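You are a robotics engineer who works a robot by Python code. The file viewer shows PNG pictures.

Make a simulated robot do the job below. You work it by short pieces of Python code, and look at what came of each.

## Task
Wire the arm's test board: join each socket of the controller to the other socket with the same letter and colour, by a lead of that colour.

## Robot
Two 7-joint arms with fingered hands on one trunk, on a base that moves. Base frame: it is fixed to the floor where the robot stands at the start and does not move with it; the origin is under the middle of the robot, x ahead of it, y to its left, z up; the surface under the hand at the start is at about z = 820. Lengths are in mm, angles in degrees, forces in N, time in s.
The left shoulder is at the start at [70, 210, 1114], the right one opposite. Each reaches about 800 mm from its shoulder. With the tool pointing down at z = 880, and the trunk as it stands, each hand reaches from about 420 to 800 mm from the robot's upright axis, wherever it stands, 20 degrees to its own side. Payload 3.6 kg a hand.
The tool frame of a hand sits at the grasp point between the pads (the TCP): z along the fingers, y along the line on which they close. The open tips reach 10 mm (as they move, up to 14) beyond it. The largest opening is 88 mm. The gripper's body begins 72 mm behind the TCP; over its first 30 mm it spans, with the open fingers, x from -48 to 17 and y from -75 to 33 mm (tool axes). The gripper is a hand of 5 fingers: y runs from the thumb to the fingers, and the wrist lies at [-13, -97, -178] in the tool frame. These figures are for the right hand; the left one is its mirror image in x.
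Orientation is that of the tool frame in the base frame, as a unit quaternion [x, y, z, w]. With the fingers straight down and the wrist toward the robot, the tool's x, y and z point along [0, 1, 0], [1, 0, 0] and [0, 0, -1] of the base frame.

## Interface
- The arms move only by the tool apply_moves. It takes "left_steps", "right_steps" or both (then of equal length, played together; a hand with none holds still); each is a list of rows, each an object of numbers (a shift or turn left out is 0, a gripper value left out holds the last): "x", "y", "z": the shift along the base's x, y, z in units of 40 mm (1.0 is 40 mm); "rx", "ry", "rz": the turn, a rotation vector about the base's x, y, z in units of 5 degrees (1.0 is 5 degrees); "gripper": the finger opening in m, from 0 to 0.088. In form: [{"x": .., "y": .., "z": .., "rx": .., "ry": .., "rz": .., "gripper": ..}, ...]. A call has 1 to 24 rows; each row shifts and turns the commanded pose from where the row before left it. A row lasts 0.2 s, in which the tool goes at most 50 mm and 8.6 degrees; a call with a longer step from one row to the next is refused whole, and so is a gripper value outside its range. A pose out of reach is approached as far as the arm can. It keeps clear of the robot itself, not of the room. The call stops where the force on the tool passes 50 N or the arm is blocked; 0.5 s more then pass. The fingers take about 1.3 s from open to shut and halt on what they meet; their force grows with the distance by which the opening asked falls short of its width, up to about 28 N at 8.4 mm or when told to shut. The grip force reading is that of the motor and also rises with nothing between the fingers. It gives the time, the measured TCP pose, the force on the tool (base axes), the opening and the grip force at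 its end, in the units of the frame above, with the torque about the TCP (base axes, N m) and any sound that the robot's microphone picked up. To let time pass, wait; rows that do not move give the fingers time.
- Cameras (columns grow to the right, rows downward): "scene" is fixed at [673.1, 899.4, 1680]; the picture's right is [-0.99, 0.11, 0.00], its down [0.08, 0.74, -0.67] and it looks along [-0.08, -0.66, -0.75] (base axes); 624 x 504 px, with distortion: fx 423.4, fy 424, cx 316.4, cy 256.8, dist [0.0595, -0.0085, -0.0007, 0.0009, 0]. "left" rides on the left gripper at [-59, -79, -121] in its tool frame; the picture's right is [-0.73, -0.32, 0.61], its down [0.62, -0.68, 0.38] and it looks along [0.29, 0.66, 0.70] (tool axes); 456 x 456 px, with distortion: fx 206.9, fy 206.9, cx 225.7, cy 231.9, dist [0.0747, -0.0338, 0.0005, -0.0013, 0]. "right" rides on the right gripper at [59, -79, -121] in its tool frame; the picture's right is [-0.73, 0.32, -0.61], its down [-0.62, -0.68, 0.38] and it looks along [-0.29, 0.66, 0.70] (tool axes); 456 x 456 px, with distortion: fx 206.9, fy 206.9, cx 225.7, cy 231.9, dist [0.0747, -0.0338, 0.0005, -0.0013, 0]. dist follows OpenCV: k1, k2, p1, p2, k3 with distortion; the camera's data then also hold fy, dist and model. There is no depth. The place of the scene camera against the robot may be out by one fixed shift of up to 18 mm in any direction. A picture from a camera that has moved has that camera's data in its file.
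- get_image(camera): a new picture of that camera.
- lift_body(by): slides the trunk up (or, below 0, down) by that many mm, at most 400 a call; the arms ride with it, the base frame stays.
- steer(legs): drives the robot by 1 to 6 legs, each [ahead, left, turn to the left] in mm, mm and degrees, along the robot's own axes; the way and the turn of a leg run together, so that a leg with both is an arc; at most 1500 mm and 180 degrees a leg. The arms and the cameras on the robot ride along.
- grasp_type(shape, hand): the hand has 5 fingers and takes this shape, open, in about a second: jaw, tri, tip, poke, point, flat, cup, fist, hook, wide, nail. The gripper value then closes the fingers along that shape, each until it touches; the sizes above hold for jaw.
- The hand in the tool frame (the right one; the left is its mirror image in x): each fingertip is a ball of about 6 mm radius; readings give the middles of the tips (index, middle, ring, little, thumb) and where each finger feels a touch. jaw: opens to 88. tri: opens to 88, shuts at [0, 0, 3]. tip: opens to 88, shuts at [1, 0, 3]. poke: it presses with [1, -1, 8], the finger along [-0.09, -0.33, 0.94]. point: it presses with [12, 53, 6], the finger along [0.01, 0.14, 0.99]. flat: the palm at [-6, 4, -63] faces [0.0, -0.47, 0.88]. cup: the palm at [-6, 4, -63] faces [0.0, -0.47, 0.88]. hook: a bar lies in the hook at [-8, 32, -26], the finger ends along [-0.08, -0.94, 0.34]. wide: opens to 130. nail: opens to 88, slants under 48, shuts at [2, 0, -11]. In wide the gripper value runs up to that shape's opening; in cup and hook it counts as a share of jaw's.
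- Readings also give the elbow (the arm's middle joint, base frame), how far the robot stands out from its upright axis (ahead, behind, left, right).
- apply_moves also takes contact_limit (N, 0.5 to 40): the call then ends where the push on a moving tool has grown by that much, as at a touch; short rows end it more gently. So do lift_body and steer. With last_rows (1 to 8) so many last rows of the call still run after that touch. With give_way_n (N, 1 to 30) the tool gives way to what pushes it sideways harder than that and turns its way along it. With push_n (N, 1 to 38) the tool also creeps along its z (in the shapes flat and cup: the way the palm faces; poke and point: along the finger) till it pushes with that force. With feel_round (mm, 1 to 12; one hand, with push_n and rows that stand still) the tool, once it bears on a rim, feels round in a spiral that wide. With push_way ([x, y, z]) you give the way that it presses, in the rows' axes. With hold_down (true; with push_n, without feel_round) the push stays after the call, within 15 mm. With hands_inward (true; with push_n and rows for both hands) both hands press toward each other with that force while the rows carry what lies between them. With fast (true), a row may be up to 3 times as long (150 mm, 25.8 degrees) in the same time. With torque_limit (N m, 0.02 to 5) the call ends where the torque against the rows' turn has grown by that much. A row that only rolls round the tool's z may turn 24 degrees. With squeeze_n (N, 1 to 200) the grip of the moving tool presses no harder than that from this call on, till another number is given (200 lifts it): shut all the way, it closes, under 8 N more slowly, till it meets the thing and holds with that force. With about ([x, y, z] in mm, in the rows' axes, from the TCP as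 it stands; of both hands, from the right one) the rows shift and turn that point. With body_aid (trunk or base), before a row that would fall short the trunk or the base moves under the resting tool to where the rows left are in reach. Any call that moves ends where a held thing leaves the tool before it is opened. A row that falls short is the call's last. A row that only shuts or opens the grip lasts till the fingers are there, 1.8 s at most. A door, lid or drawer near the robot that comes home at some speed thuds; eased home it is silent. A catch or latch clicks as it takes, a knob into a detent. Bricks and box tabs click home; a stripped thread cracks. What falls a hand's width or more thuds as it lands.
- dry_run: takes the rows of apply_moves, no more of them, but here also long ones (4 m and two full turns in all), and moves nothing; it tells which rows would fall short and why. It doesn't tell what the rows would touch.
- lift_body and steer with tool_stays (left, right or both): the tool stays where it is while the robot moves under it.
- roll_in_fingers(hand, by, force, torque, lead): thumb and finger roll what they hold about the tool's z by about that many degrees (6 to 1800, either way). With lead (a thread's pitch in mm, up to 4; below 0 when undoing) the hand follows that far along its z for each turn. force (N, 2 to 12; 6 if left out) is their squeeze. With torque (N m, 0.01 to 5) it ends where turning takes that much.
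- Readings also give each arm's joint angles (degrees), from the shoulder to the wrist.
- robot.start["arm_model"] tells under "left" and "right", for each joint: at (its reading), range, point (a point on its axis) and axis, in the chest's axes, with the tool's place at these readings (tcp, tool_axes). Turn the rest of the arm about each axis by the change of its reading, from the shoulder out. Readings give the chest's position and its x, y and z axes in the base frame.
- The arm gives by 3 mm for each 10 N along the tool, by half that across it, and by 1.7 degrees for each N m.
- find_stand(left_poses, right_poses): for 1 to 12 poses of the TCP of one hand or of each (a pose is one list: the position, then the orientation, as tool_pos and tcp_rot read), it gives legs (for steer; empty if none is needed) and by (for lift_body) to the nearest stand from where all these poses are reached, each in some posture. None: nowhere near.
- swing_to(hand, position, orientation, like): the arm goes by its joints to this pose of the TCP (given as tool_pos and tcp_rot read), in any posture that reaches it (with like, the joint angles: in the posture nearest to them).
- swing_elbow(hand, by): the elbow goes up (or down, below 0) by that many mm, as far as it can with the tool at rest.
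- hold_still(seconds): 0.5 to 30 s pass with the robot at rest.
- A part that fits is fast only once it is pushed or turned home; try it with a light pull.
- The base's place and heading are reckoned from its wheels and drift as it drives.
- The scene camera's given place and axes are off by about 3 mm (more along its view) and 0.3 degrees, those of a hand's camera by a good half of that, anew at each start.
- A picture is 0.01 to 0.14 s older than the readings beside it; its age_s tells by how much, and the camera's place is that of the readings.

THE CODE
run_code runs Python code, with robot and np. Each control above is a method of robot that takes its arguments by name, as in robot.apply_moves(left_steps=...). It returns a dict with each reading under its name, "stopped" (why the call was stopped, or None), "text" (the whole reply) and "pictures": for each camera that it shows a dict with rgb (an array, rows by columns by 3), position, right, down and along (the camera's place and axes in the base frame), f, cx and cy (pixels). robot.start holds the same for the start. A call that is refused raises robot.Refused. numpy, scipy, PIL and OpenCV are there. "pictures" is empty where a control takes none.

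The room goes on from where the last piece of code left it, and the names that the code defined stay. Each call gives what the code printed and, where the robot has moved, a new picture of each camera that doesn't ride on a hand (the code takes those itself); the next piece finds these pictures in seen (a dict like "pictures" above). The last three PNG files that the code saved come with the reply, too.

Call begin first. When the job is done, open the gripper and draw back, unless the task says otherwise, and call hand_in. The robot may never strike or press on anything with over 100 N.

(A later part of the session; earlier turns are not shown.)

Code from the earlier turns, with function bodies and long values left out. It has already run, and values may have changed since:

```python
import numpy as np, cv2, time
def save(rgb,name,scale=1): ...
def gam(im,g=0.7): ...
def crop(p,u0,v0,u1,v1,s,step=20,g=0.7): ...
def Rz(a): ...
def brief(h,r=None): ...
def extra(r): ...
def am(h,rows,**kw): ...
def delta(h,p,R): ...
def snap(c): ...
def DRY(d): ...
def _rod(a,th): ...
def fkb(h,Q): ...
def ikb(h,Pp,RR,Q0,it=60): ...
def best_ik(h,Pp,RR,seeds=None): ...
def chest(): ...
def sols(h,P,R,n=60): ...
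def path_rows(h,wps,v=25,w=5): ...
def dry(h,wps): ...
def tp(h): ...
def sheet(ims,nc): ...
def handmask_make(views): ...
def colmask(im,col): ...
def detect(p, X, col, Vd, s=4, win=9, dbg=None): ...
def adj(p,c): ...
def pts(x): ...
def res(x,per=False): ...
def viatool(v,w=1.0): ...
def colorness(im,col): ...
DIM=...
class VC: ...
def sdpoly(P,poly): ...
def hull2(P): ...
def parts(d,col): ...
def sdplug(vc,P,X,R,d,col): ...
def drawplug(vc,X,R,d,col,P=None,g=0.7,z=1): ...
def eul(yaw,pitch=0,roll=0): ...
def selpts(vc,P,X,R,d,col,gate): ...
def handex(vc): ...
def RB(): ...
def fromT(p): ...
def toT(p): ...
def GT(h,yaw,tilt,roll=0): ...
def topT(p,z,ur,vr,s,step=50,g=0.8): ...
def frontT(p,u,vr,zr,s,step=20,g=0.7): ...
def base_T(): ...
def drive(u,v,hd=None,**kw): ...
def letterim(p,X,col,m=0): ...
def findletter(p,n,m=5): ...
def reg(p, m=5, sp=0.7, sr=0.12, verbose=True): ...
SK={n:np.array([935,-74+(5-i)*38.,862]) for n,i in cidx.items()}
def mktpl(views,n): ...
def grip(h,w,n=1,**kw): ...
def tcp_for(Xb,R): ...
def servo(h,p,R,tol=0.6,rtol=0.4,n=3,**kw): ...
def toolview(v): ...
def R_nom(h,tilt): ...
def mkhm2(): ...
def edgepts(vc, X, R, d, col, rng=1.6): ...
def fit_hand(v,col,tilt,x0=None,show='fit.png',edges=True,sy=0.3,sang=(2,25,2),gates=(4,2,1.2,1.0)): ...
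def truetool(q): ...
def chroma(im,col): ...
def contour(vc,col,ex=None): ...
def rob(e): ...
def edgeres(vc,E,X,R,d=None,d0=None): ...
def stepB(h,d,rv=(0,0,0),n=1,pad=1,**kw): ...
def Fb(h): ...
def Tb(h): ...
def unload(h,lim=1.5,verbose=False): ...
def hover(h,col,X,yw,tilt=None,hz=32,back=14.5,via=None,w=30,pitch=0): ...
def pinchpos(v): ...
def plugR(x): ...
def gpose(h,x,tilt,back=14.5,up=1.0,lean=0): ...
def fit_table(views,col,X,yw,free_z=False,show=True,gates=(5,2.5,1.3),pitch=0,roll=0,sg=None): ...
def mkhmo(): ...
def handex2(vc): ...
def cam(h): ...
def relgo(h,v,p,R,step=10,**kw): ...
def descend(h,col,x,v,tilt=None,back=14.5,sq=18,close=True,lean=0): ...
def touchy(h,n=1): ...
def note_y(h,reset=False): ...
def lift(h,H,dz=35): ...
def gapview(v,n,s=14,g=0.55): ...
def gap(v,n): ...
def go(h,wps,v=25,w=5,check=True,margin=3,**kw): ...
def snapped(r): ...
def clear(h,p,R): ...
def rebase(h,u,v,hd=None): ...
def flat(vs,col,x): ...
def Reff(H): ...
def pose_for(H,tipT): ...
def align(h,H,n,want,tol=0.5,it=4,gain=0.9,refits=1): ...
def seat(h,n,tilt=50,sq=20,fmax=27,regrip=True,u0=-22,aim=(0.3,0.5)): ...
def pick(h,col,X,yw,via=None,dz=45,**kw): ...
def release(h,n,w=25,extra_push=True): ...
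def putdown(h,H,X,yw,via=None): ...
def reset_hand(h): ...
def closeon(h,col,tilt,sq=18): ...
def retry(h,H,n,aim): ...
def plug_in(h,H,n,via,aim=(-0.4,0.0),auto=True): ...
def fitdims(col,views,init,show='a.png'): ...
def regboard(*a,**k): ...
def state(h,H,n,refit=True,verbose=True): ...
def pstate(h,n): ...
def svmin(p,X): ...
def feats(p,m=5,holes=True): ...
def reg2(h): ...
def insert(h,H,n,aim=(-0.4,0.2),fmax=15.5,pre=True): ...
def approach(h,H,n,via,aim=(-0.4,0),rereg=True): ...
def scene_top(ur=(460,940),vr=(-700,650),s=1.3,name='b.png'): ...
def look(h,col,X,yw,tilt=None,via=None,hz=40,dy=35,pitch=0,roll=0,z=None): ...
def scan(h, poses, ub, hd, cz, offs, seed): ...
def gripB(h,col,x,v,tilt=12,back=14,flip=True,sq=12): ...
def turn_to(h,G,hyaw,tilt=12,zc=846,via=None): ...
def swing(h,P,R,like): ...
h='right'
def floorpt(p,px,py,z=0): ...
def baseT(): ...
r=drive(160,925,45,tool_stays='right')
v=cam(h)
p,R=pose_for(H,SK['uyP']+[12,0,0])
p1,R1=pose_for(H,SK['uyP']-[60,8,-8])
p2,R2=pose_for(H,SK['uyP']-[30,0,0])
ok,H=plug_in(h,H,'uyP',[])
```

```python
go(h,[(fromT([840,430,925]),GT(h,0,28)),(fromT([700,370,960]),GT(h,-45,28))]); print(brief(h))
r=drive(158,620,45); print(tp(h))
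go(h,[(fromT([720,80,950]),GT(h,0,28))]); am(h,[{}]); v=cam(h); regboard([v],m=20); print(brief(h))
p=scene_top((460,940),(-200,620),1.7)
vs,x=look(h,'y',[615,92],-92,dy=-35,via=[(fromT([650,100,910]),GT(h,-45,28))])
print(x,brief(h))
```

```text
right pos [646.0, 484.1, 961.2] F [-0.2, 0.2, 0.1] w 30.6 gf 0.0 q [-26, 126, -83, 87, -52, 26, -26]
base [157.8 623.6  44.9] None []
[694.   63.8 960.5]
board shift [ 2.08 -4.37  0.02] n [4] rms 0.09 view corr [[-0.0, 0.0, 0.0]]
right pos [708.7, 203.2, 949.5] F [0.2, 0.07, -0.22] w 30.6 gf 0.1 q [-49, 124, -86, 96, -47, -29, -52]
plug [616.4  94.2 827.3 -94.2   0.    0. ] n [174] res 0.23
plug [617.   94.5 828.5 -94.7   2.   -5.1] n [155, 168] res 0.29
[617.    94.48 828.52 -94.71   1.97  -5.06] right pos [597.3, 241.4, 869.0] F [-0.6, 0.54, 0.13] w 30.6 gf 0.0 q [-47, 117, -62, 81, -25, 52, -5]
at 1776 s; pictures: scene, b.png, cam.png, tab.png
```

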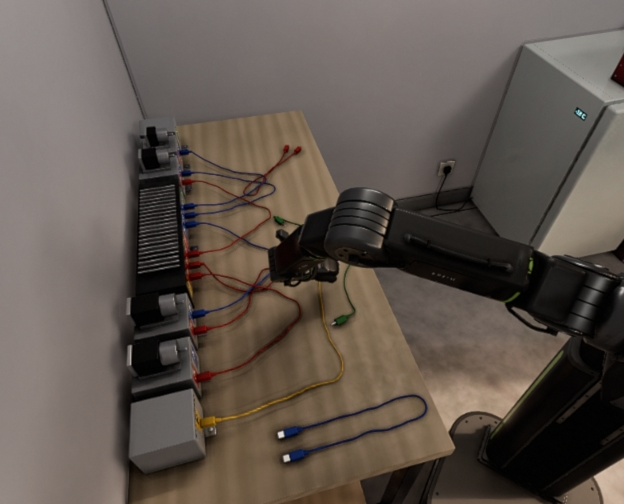

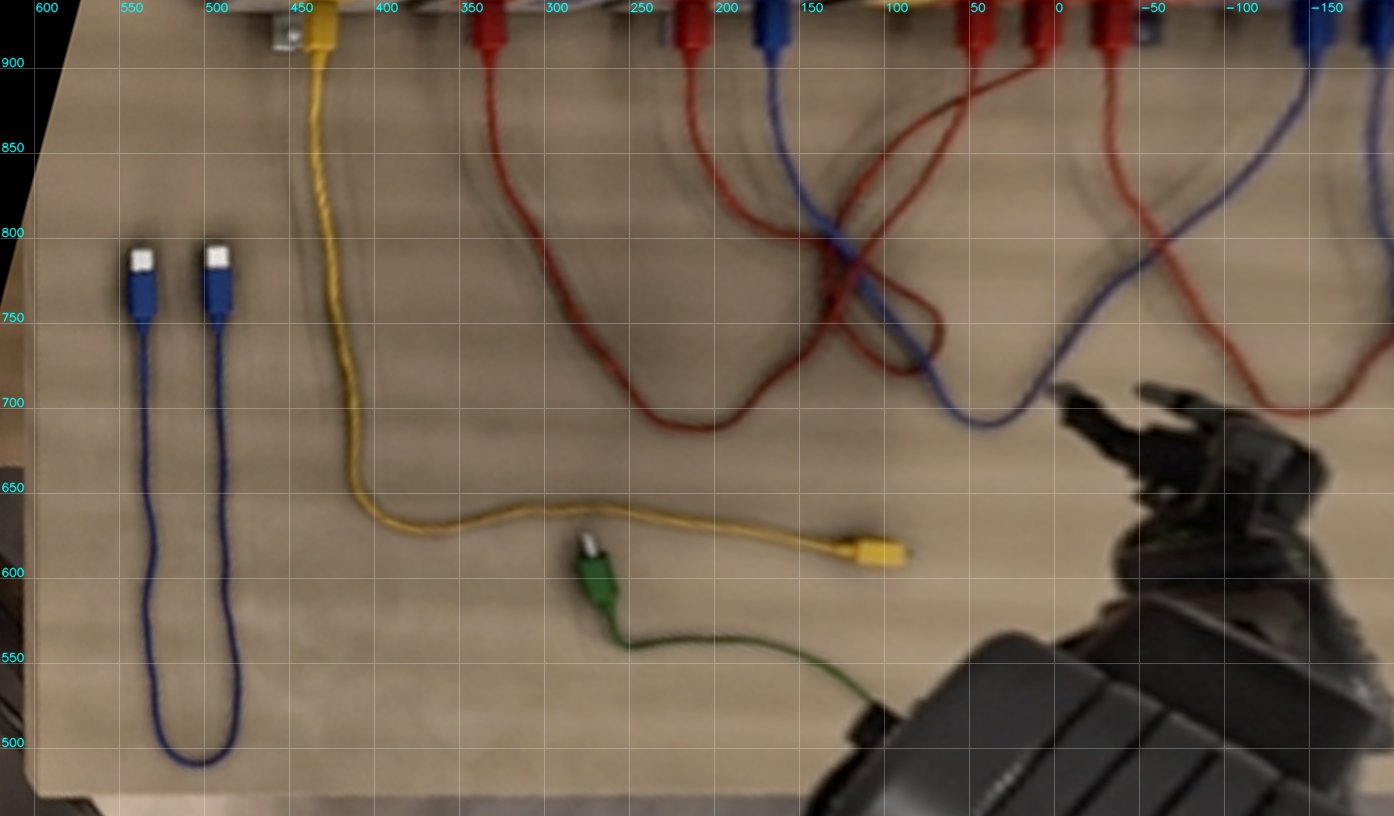

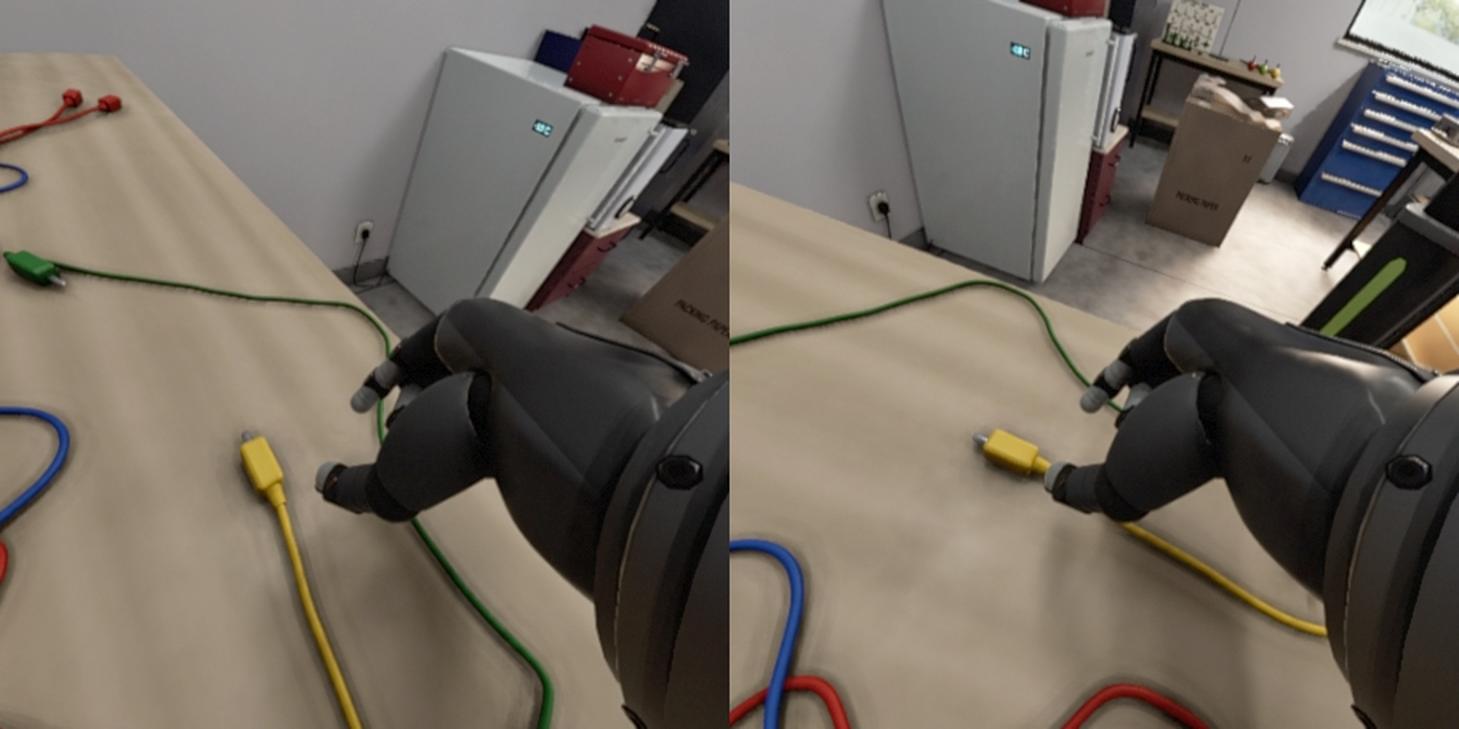

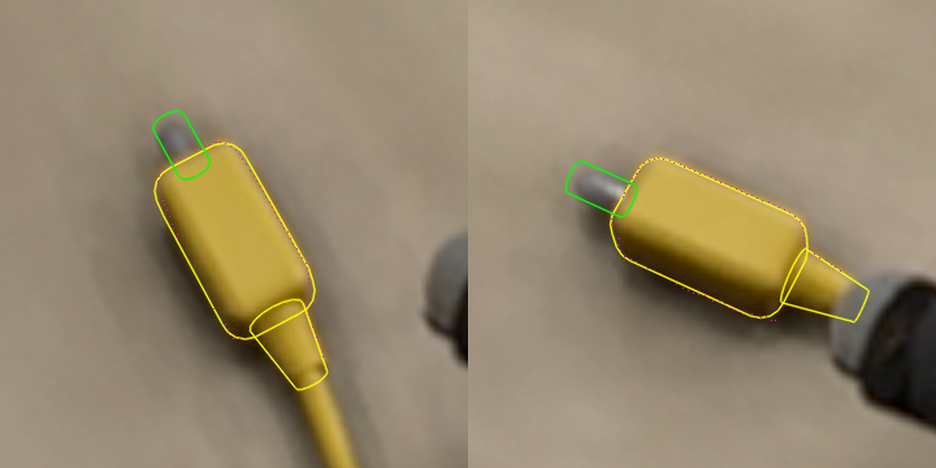

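```python
xa=fit_table(vs,'y',[616.5,94.3,828.3],-94.5,free_z=True,gates=(4,2,1.2),roll=90)
xb=fit_table(vs[:1],'y',[616.5,94.3,828.3],-94.5,gates=(4,2,1.2),roll=90,show=False)
xc=fit_table(vs[:1],'y',[616.5,94.3,827.3],-94.5,gates=(4,2,1.2),roll=0,show=False)
save(np.hstack([crop(vs[0],140,255,190,325,9,g=1.3),crop(vs[1],145,255,215,325,9,g=1.3)]),'a.png')
```

```text
plug [617.4  94.8 829.3 -93.7   0.1  99.4] n [158, 169] res 0.25
plug [616.9  94.3 828.3 -93.9   0.   90.1] n [158] res 0.25
plug [617.1  93.5 827.3 -93.6  -0.   -0. ] n [151] res 0.33
at 1776 s; pictures: tab.png, a.png
```

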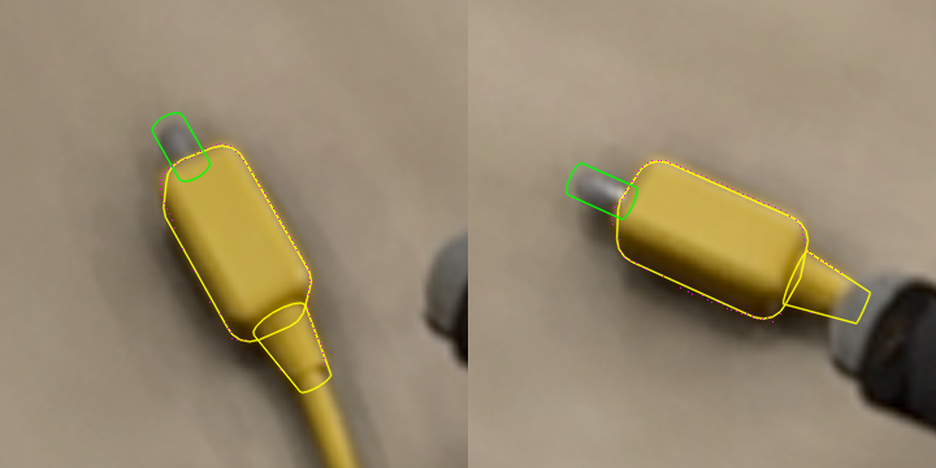

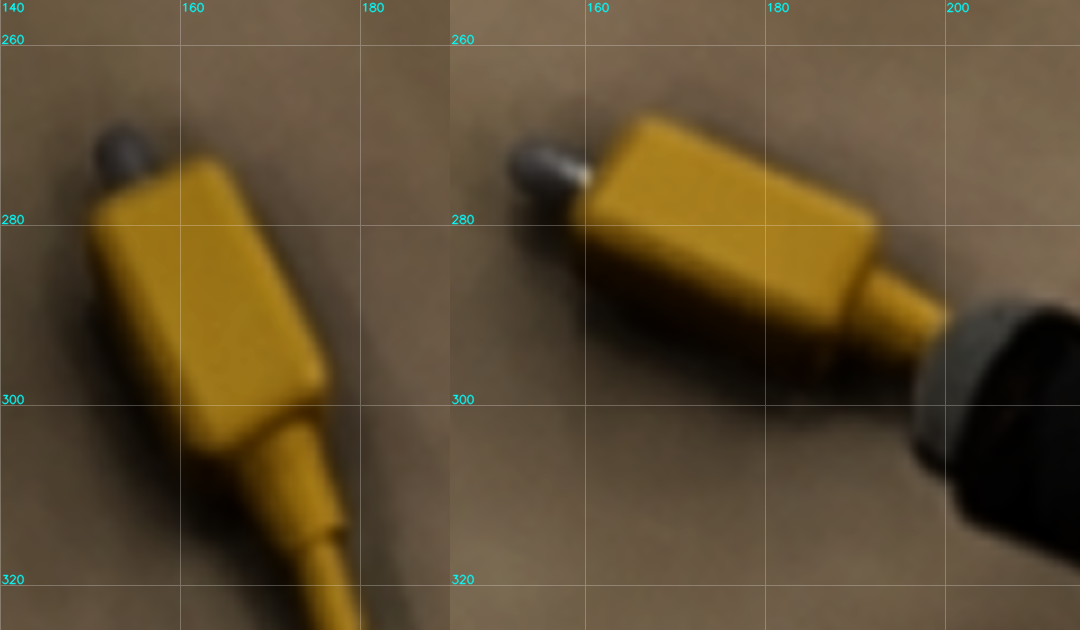

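```python
def swapdim(c):
    d=DIM[c]; d['W'],d['H']=d['H'],d['W']; print(d)
swapdim('y')
x=fit_table(vs,'y',[616.9,94.3,828.5],-94,free_z=True,gates=(4,2,1.2))
x=fit_table(vs[-1:],'y',[x[0],x[1],828.5],x[3],gates=(3,1.5,1.2),show=False)
H=descend(h,'y',x,vs[1])
H=lift(h,H,45)
print(brief(h))
```

```text
{'L': 28.5, 'W': 12.9, 'H': 15.2, 'rr': 3.8, 'Lb': 11, 'r1': 4.42, 'r2': 2.57, 'Lt': 9.5, 'tw': 5.5, 'th': 5.5}
plug [617.4  94.9 829.4 -93.8  -0.2   9.4] n [159, 172] res 0.24
plug [616.9  94.6 828.5 -94.2   0.    0.1] n [176] res 0.25
plug [617.   94.  828.5 -92.7   0.1   0.2] n [101] res 0.29
down [616.8 110.7 833.2] err [ 0.6 -0.7 -0.6] [-0.4 -0.6 -0.2] w 30.6
right pos [603.2, 211.5, 833.4] F [-0.2, 0.11, 0.24] w 7.9 gf 17.6 q [-50, 106, -55, 69, -30, 56, -4] ['right_touch: [[1.7, 4.9, 2.9], -, -, -, [-0.8, -9.4, 2.1]]']
in hand [-14.4  -2.3   1.8   2.   -0.2   0.6] tip(tool) [20.18 -3.17 15.67] n 76 0 res 0.37
[618.2 109.2 879.2] [ 0.8  0.4 -0.3] gf 18.2 ['right_touch: [[1.6, 5.2, 3.9], -, -, -, [2.1, -9.5, 2.5]]']
in hand [-15.6  -2.2   1.7  -5.2  -5.    1. ] tip(tool) [22.58 -0.   14.36] n 81 0 res 0.33
right pos [604.5, 210.2, 879.2] F [0.7, 0.5, -0.3] w 7.3 gf 18.2 q [-44, 113, -66, 74, -24, 55, -10]
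at 1789 s; pictures: scene, tab.png, pre.png, fit.png
```

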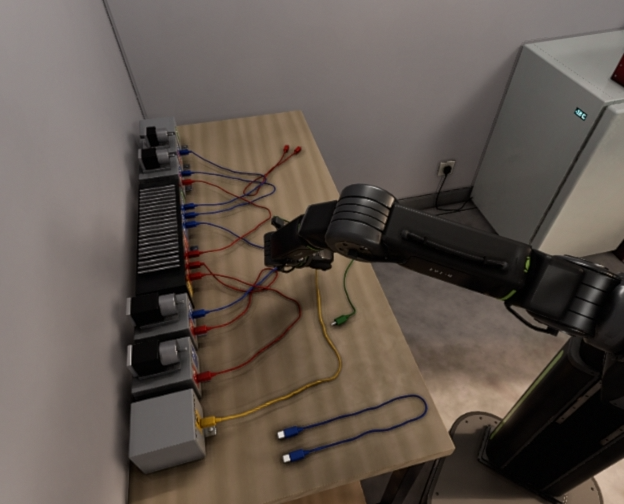

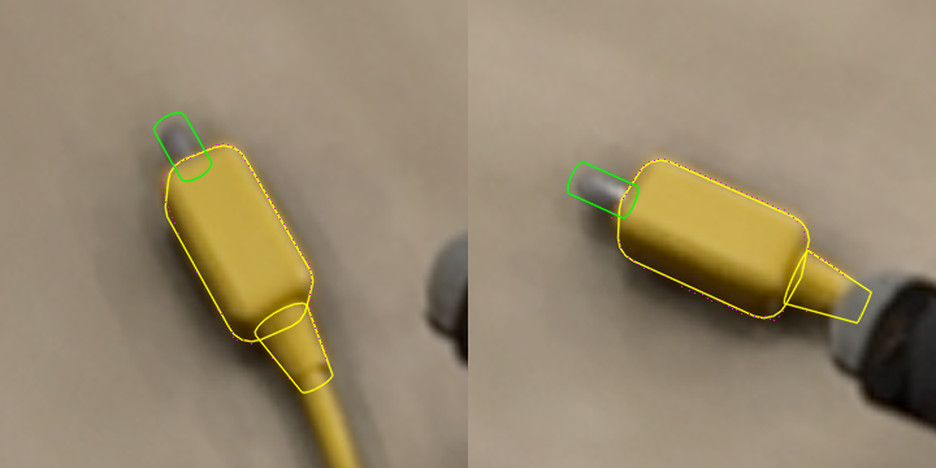

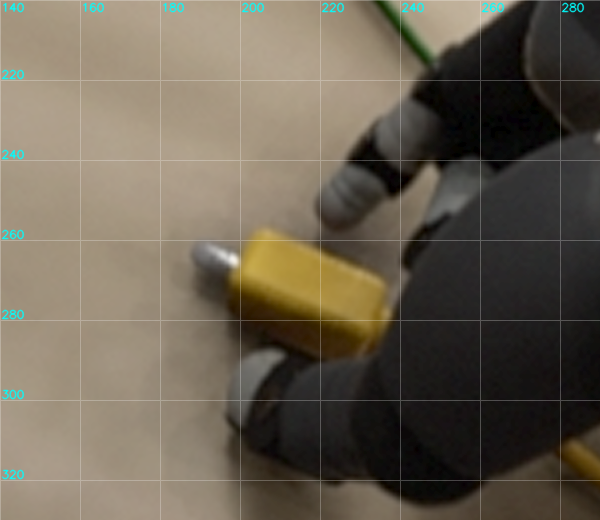

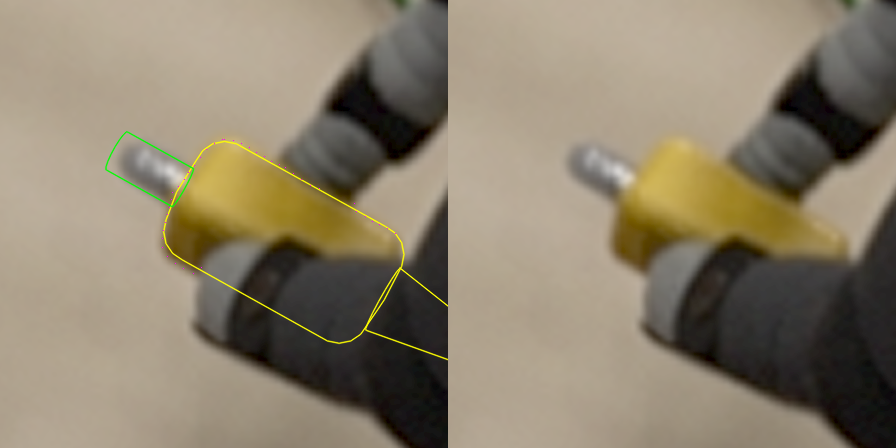

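```python
ims=[]
for i in range(3):
    r=am(h,[{},{},{}]); print(r['right_fingertips'][0],r['right_fingertips'][4],extra(r),r['right_finger_force'],r['right_gripper_width'])
    v=cam(h); ims.append(crop(v,175,235,255,310,6,g=0.9))
save(np.hstack(ims),'a.png')
H=lift(h,H,0)
```

```text
[0.0, 8.2, 3.5] [1.3, -12.5, 1.9] ['right_touch: [[1.8, 5.2, 3.0], -, -, -, [1.1, -8.7, 2.2]]'] 17.8 7.2
[0.0, 8.2, 3.5] [1.3, -12.5, 1.9] ['right_touch: [[0.6, 6.1, 2.2], -, -, -, [1.0, -7.7, 1.4]]'] 18.1 7.2
[0.0, 8.2, 3.5] [1.3, -12.5, 1.9] ['right_touch: [[1.5, 6.2, 3.2], -, -, -, [1.1, -7.8, 1.9]]'] 18.2 7.2
[618.2 109.2 879.1] [-0.2  0.2  0.1] gf 18.1 ['right_touch: [[0.6, 6.1, 2.9], -, -, -, [0.8, -7.3, 1.8]]']
in hand [-14.7  -2.    1.8  -1.1  -2.8   1.1] tip(tool) [21.2  -1.6  14.97] n 83 0 res 0.32
at 1795 s; pictures: scene, a.png, fit.png
```

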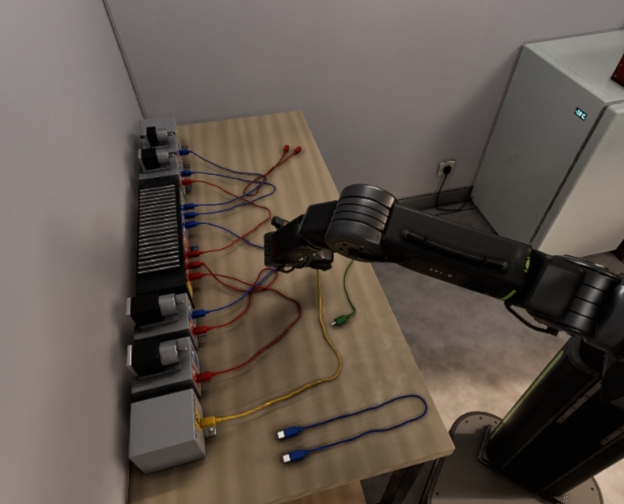

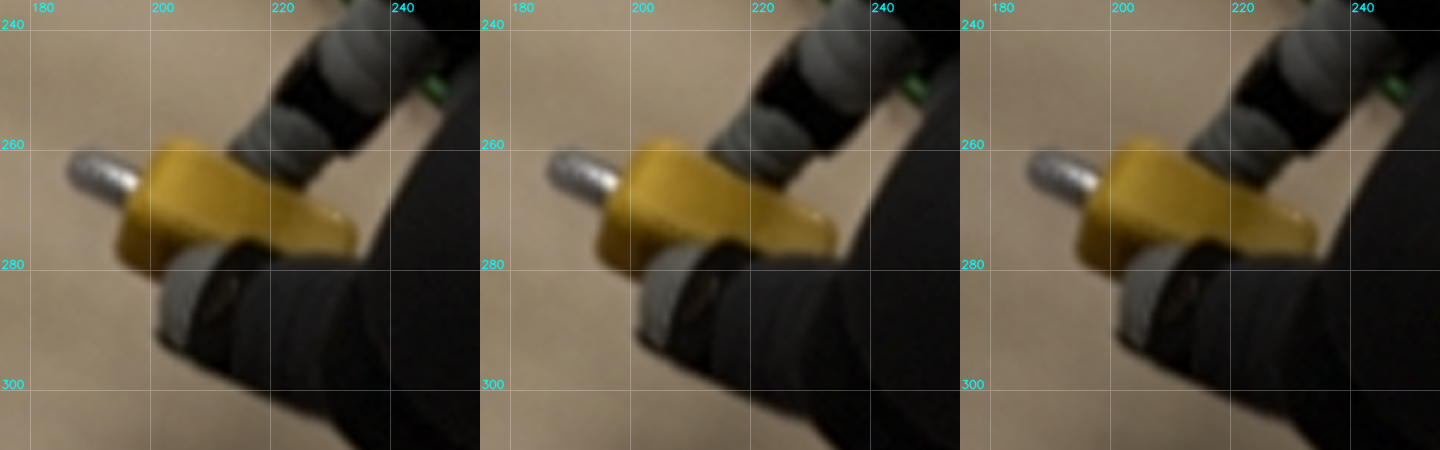

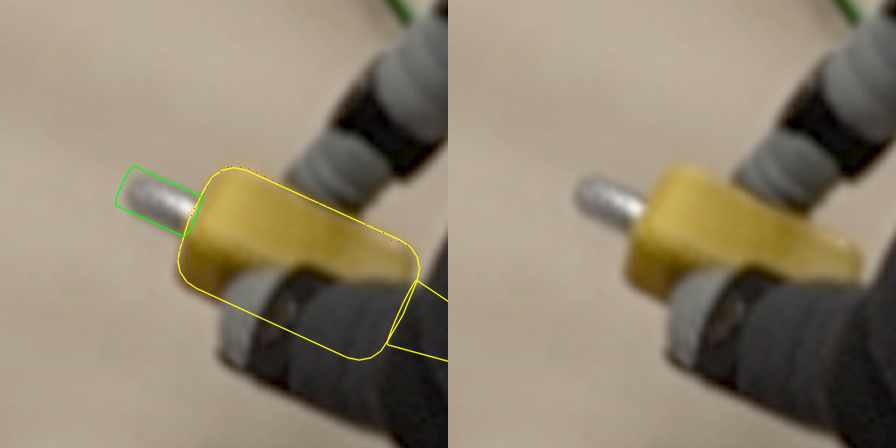

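```python
via=[(fromT([690,115,910]),GT(h,-45,28)),(fromT([800,105,905]),GT(h,10,28))]
p,R=pose_for(H,SK['cyP']+[12,0,0]); p1,R1=pose_for(H,SK['cyP']-[60,8,-8]); p2,R2=pose_for(H,SK['cyP']-[30,0,0])
t=dry(h,via+[(p1,Rz(25)@R1),(p2,R2),(p,R)]); print(t); assert 'every row' in t
ok,H=plug_in(h,H,'cyP',via)
print(ok,brief(h))
```

```text
every row is in reach
['right_touch: [[0.7, 5.8, 2.9], -, -, -, [1.2, -8.0, 2.5]]']
['right_touch: [[1.2, 5.9, 3.3], -, -, -, [0.6, -8.5, 2.0]]']
['right_touch: [[1.3, 6.2, 3.6], -, -, -, [0.1, -8.1, 2.2]]']
right pos [863.6, 253.1, 864.8] F [-0.07, -0.02, -0.11] w 7.5 gf 18.2 q [-45, 103, -45, 53, -75, 16, -49]
board shift [-2.19 -0.29  0.01] n [9, 5] rms 0.09 view corr [[-0.3, -0.1, 0.4], [0.3, 0.1, -0.1]]
in hand [-14.6  -2.    2.2   1.6  -2.6   1.6] tip(tool) [20.78 -2.75 15.2 ] n 83 0 res 0.32
tip-socket [-27.1    1.58  -1.42] ypr [ 1.8 -1.1  1.8] F [-0.1 -0.  -0.1]
tip-socket [-14.17  -0.14  -0.78] ypr [ 1.9 -1.   1.8] F [ 0.   0.2 -0.8]
in hand [-15.1  -1.8   2.6  -0.1  -2.6   0.3] tip(tool) [21.14 -1.77 15.86] n 70 0 res 0.27
tip-socket [-4.13 -2.34  0.11] ypr [ 0.1 -1.   0.5] F [-0.1  0.1  0. ]
tip-socket [-4.84 -0.44  0.54] ypr [ 0.2 -1.1  0.4] F [-0.5 -0.5  0.1]
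  tip [-3.5 -0.1  0. ] F [ 0.1 -0.2 -0.6] x (0.6, 0.6)  
  tip [-0.5 -0.3 -0.5] F [ 0.2  0.2 -0.3] x (0.7, 1.2)  
  tip [ 1.3 -0.3 -1. ] F [ 0.   0.3 -0.2] x (1.3, 0.2)  
  tip [ 2.2 -0.6 -0.2] F [-1.2 -0.8  0.1] x (1.1, 0.4)  
  tip [ 3.5 -0.9  0.2] F [-2.7 -0.7  0.4] x (0.5, -0.3)  
  tip [ 4.2 -0.2  1. ] F [-3.8 -1.4 -0.1] x (0.7, -0.3)  
  tip [ 6.1 -0.7  1.7] F [-6.5 -1.6  0.8] x (0.9, -1.3)  
  tip [6.9 0.5 0.7] F [-8.6 -1.4  1.8] x (1.4, -0.1)  
  tip [ 6.8 -0.1  0.6] F [-9.8 -1.2  1.2] x (1.6, 0.9)  
  tip [ 9.  -1.5  1.1] F [-11.3  -1.8   1.6] x (1.1, -1.8)  
  tip [11.7 -0.6  1.1] F [-11.1  -0.8   0.9] x (1.3, 0.5) SNAP 

final push [-13.6  -0.5   0.6]
released; gap -0.0 []
True right pos [880.5, 255.6, 888.8] F [-0.01, 0.02, -0.16] w 29.3 gf 0.0 q [-38, 103, -46, 49, -69, 21, -60]
at 1841 s; pictures: scene, fit.png, ins.png, rel.png
```

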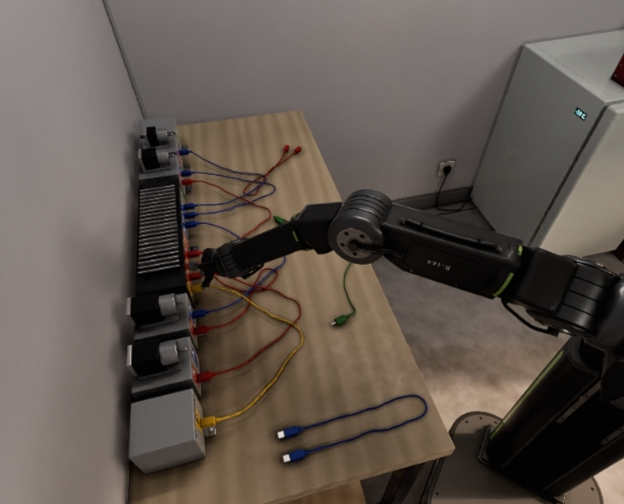

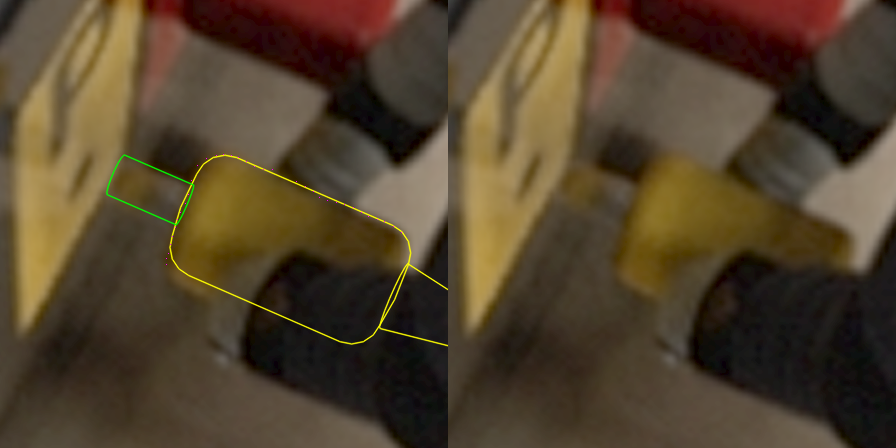

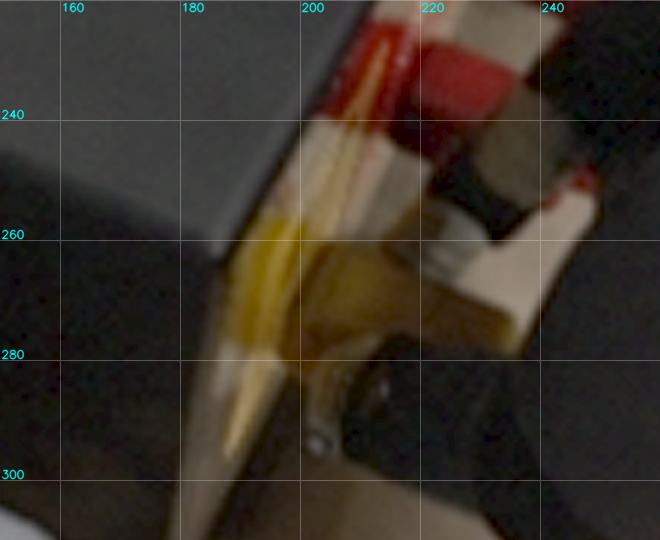

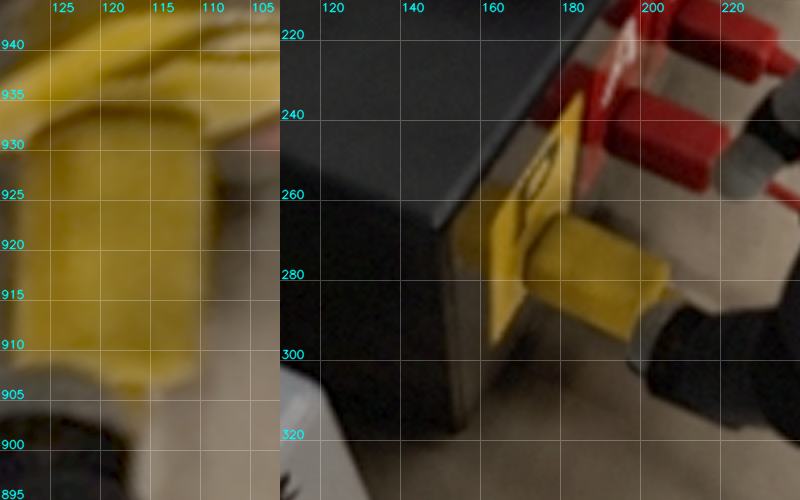

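```python
swapdim('y')
go(h,[(fromT([850,110,930]),GT(h,0,28)),(fromT([760,110,990]),GT(h,0,28))])
r=drive(150,400,45); r=drive(185,110,45); print(tp(h))
go(h,[(fromT([790,-380,940]),GT(h,20,28))]); am(h,[{}]); v=cam(h); regboard([v],m=22); print(brief(h))
go(h,[(fromT([660,-330,900]),GT(h,0,28))]); am(h,[{}]); v1=cam(h); print(brief(h))
go(h,[(fromT([620,-350,910]),GT(h,-70,28))]); am(h,[{}]); v2=cam(h); print(brief(h))
save(sheet([gam(k['rgb'],0.7) for k in (v1,v2)],2),'cam.png',1.7)
save(np.hstack([topT(k,825,(500,800),(-500,-200),2.8,20) for k in (v1,v2)]),'a.png')
```

```text
{'L': 28.5, 'W': 15.2, 'H': 12.9, 'rr': 3.8, 'Lb': 11, 'r1': 4.42, 'r2': 2.57, 'Lt': 9.5, 'tw': 5.5, 'th': 5.5}
base [148.  392.6  44.5] None []
base [190.7 104.3  45. ] None []
[ 795.6 -405.   991.8]
board shift [ 0.88 -6.39  0.04] n [6] rms 0.10 view corr [[-0.2, 0.5, 0.6]]
right pos [842.6, -249.4, 939.3] F [0.68, 0.01, -0.28] w 29.8 gf 0.1 q [-44, 125, -84, 97, -49, -39, -68]
right pos [711.2, -225.8, 900.8] F [-0.41, 0.19, -0.21] w 29.8 gf 0.1 q [-49, 127, -78, 124, -18, -48, -84]
right pos [671.3, -249.1, 910.2] F [0.17, -0.09, -0.25] w 29.8 gf 0.0 q [-66, 137, -68, 109, 11, 20, -47]
at 1861 s; pictures: scene, cam.png, a.png
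```

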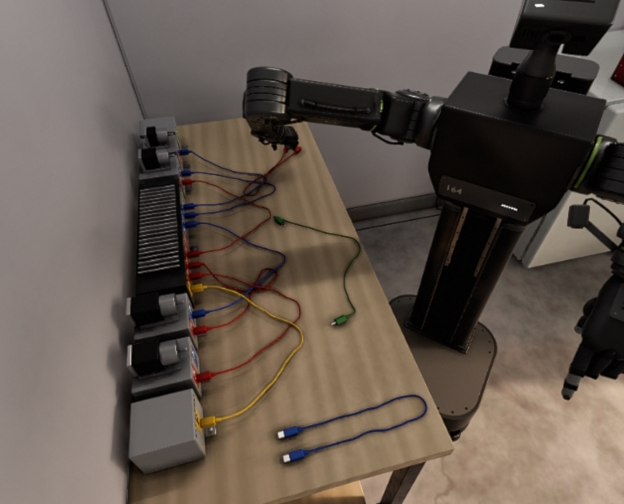

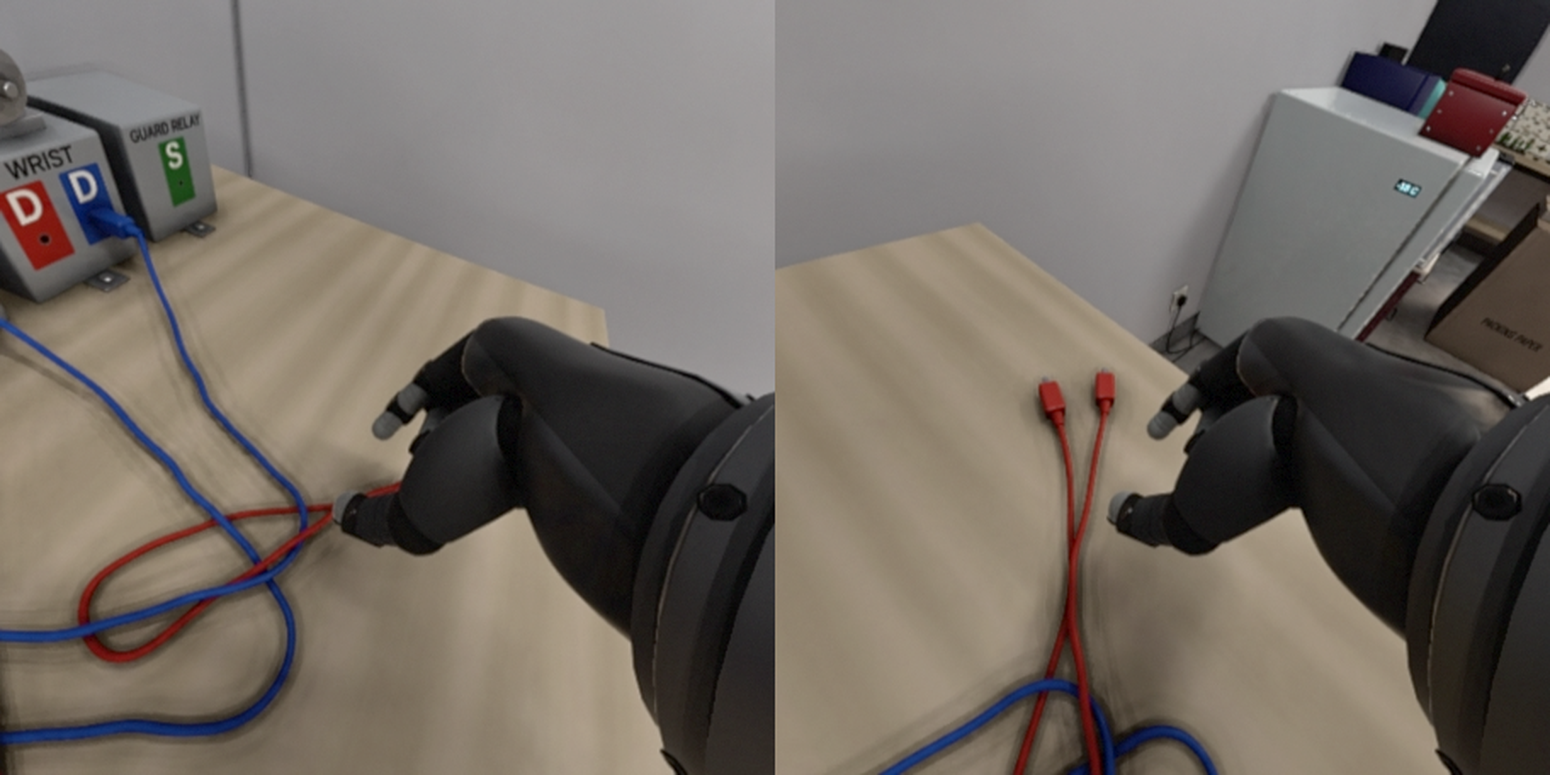

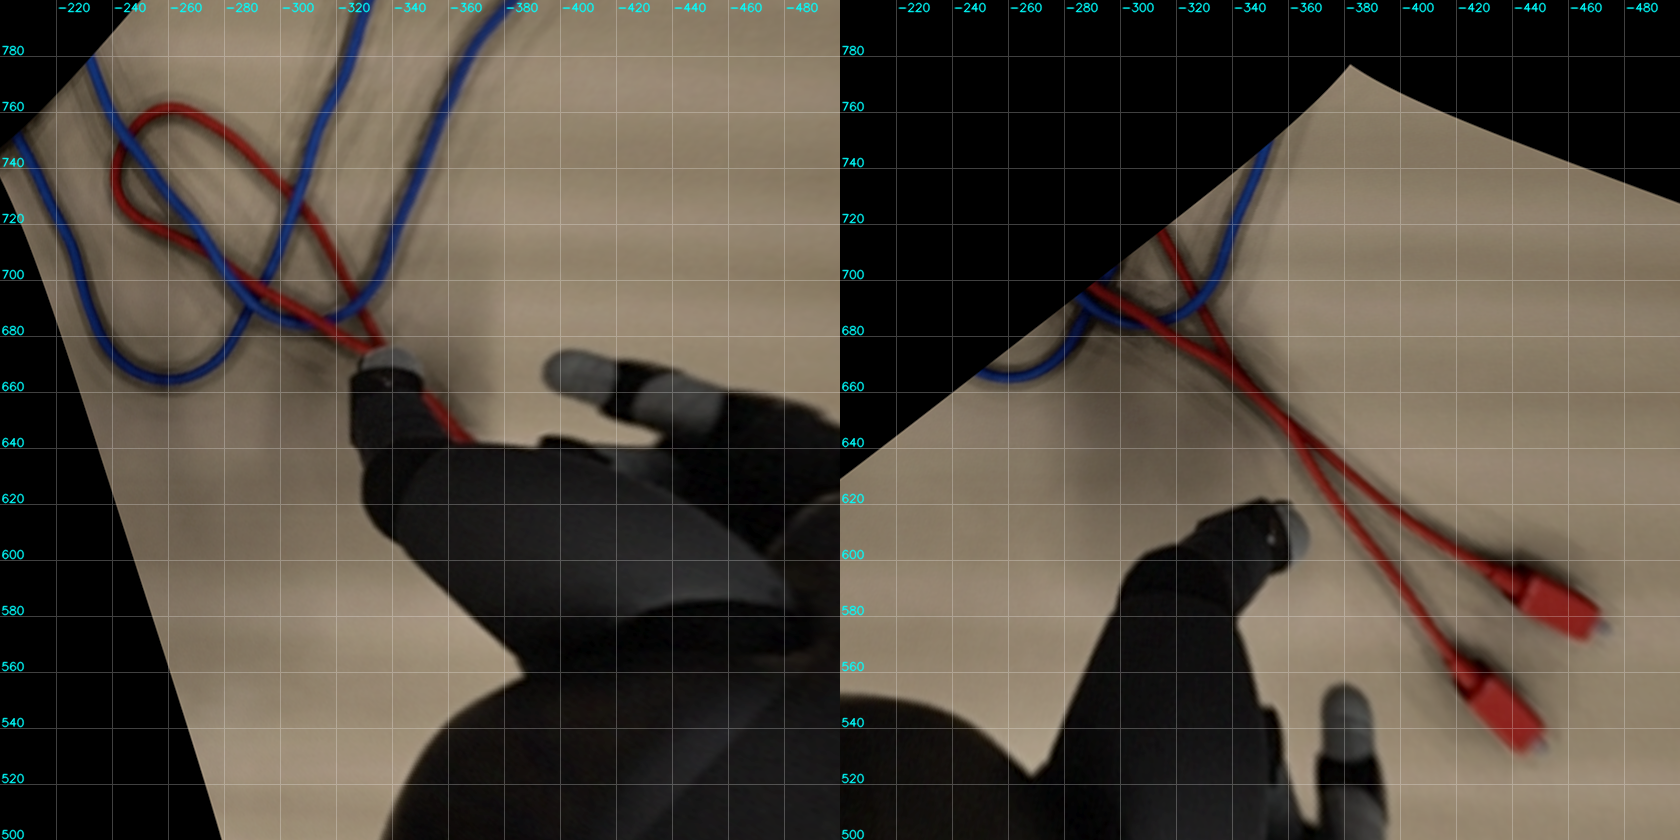

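```python
vs,x=look(h,'r',[578,-468],-115,dy=-35)
print(x,brief(h))
save(np.hstack([crop(v2,140,260,210,456,5,g=1.0),cv2.resize(crop(vs[0],140,300,260,456,6,g=1.0),(754,980))]),'a.png')
```

```text
plug [ 579.4 -465.1  827.3 -117.2    0.     0. ] n [167] res 0.22
plug [ 579.9 -464.8  827.6 -118.6    4.1   -2. ] n [152, 161] res 0.24
[ 579.9  -464.81  827.65 -118.6     4.15   -1.99] right pos [662.5, -326.5, 871.2] F [0.68, 0.24, -0.28] w 29.8 gf 0.1 q [-49, 104, -71, 62, -5, 68, -10]
at 1868 s; pictures: scene, cam.png, tab.png, a.png
```

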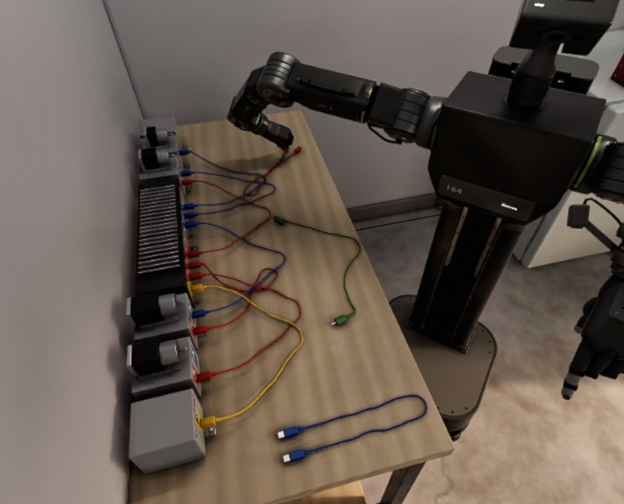

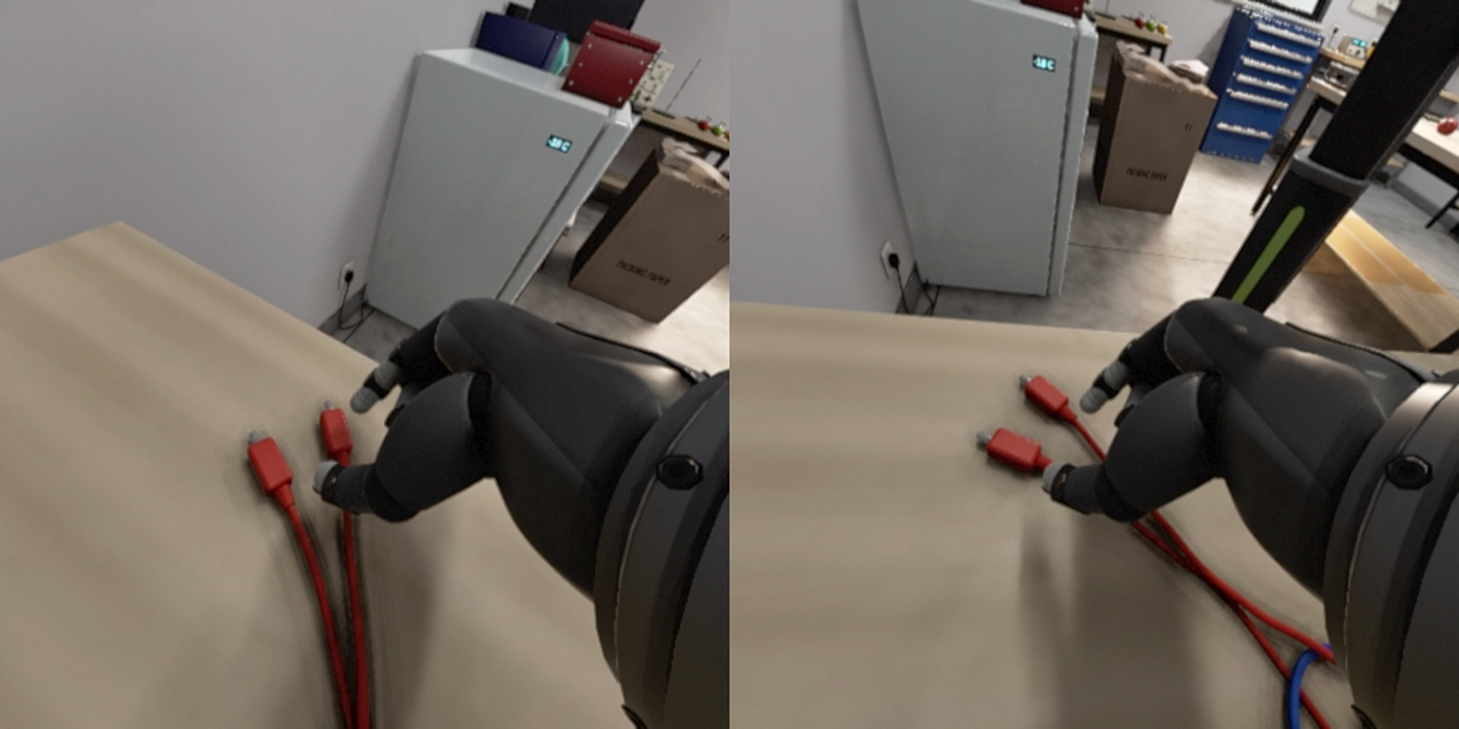

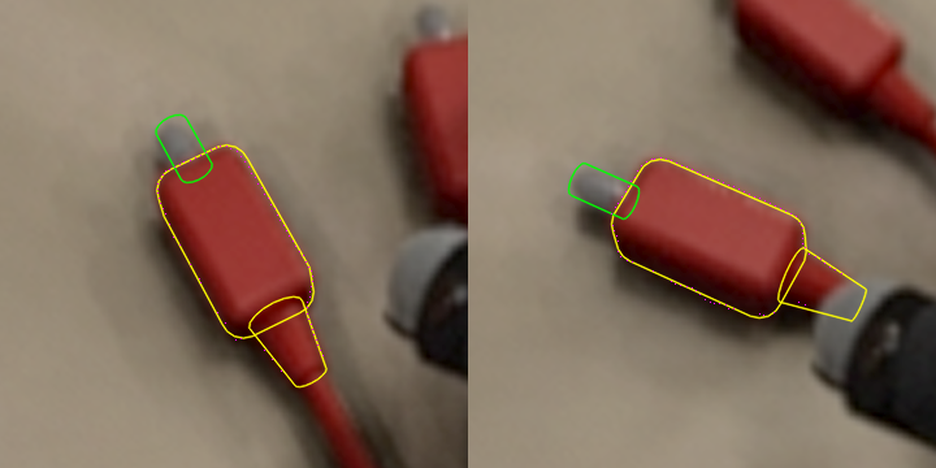

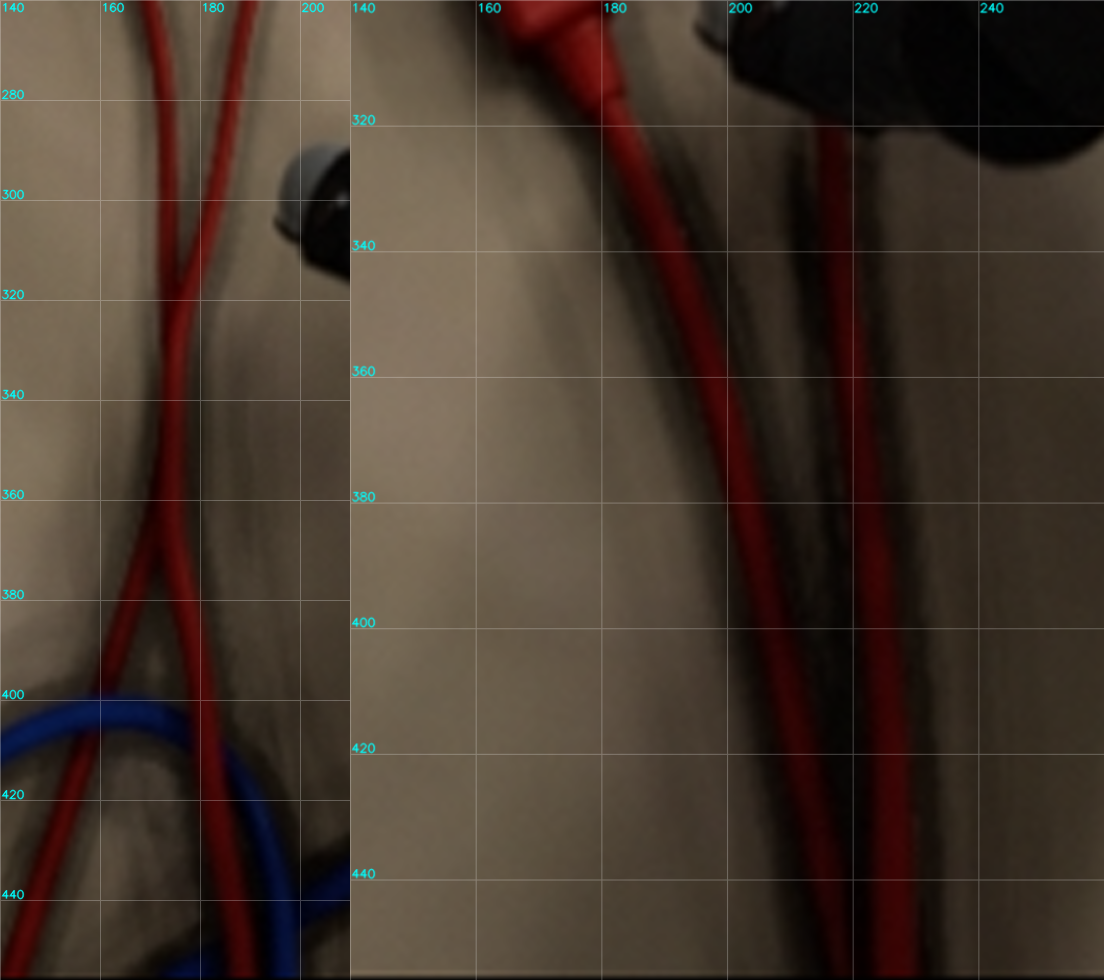

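```python
x=flat(vs,'r',x)
H=descend(h,'r',x,vs[1])
H=lift(h,H,40)
r=am(h,[{}]); assert r['right_finger_force']>14
via=[(fromT([670,-455,890]),GT(h,-65,28)),(fromT([740,-440,895]),GT(h,-20,28)),(fromT([800,-428,890]),GT(h,15,28))]
p,R=pose_for(H,SK['urD']+[12,0,0]); p1,R1=pose_for(H,SK['urD']-[60,8,-8]); p2,R2=pose_for(H,SK['urD']-[30,0,0])
t=dry(h,via+[(p1,Rz(25)@R1),(p2,R2),(p,R)]); print(t); assert 'every row' in t
r=go(h,via,v=14,w=4,contact_limit=3); am(h,[{},{}]); print(r['stopped'],brief(h))
v=cam(h); save(gam(v['rgb'],0.7),'cam.png',1.6)
p=scene_top((460,940),(-700,0),1.9)
```

```text
plug [ 579.5 -465.1  827.5 -117.2    0.     0. ] n [164] res 0.21
plug [ 579.8 -465.7  827.5 -115.     0.1    0. ] n [110] res 0.25
down [ 586.7 -451.2  831.3] err [-0.4  0.3  0.5] [-0.3 -0.4  0.8] w 29.8
right pos [654.4, -355.9, 831.0] F [0.12, -0.32, -0.04] w 9.4 gf 18.3 q [-47, 92, -65, 48, -14, 71, -7] ['right_touch: [[0.6, 5.3, 3.0], -, -, -, [-0.8, -10.4, 2.0]]']
in hand [-14.7  -2.7   0.4   0.1  -0.1   0.2] tip(tool) [21.15 -2.73 14.67] n 73 0 res 0.22
[ 586.5 -448.3  873.5] [ 0.2 -0.   0.8] gf 18.5 ['right_touch: [[1.8, 4.3, 2.4], -, -, -, [1.2, -9.6, 2.4]]']
in hand [-14.4  -2.7   0.3  -1.1  -1.6   0.3] tip(tool) [21.34 -2.23 13.96] n 63 0 res 0.27
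every row is in reach
['right_touch: [[1.5, 5.2, 3.0], -, -, -, [-0.4, -9.7, 2.7]]']
['right_touch: [[0.6, 5.2, 2.9], -, -, -, [0.8, -9.6, 2.0]]']
None right pos [860.7, -304.1, 887.0] F [-0.11, 0.24, 0.0] w 9.5 gf 17.8 q [-47, 111, -79, 79, -49, -31, -65]
at 1893 s; pictures: scene, fit.png, cam.png, b.png
```

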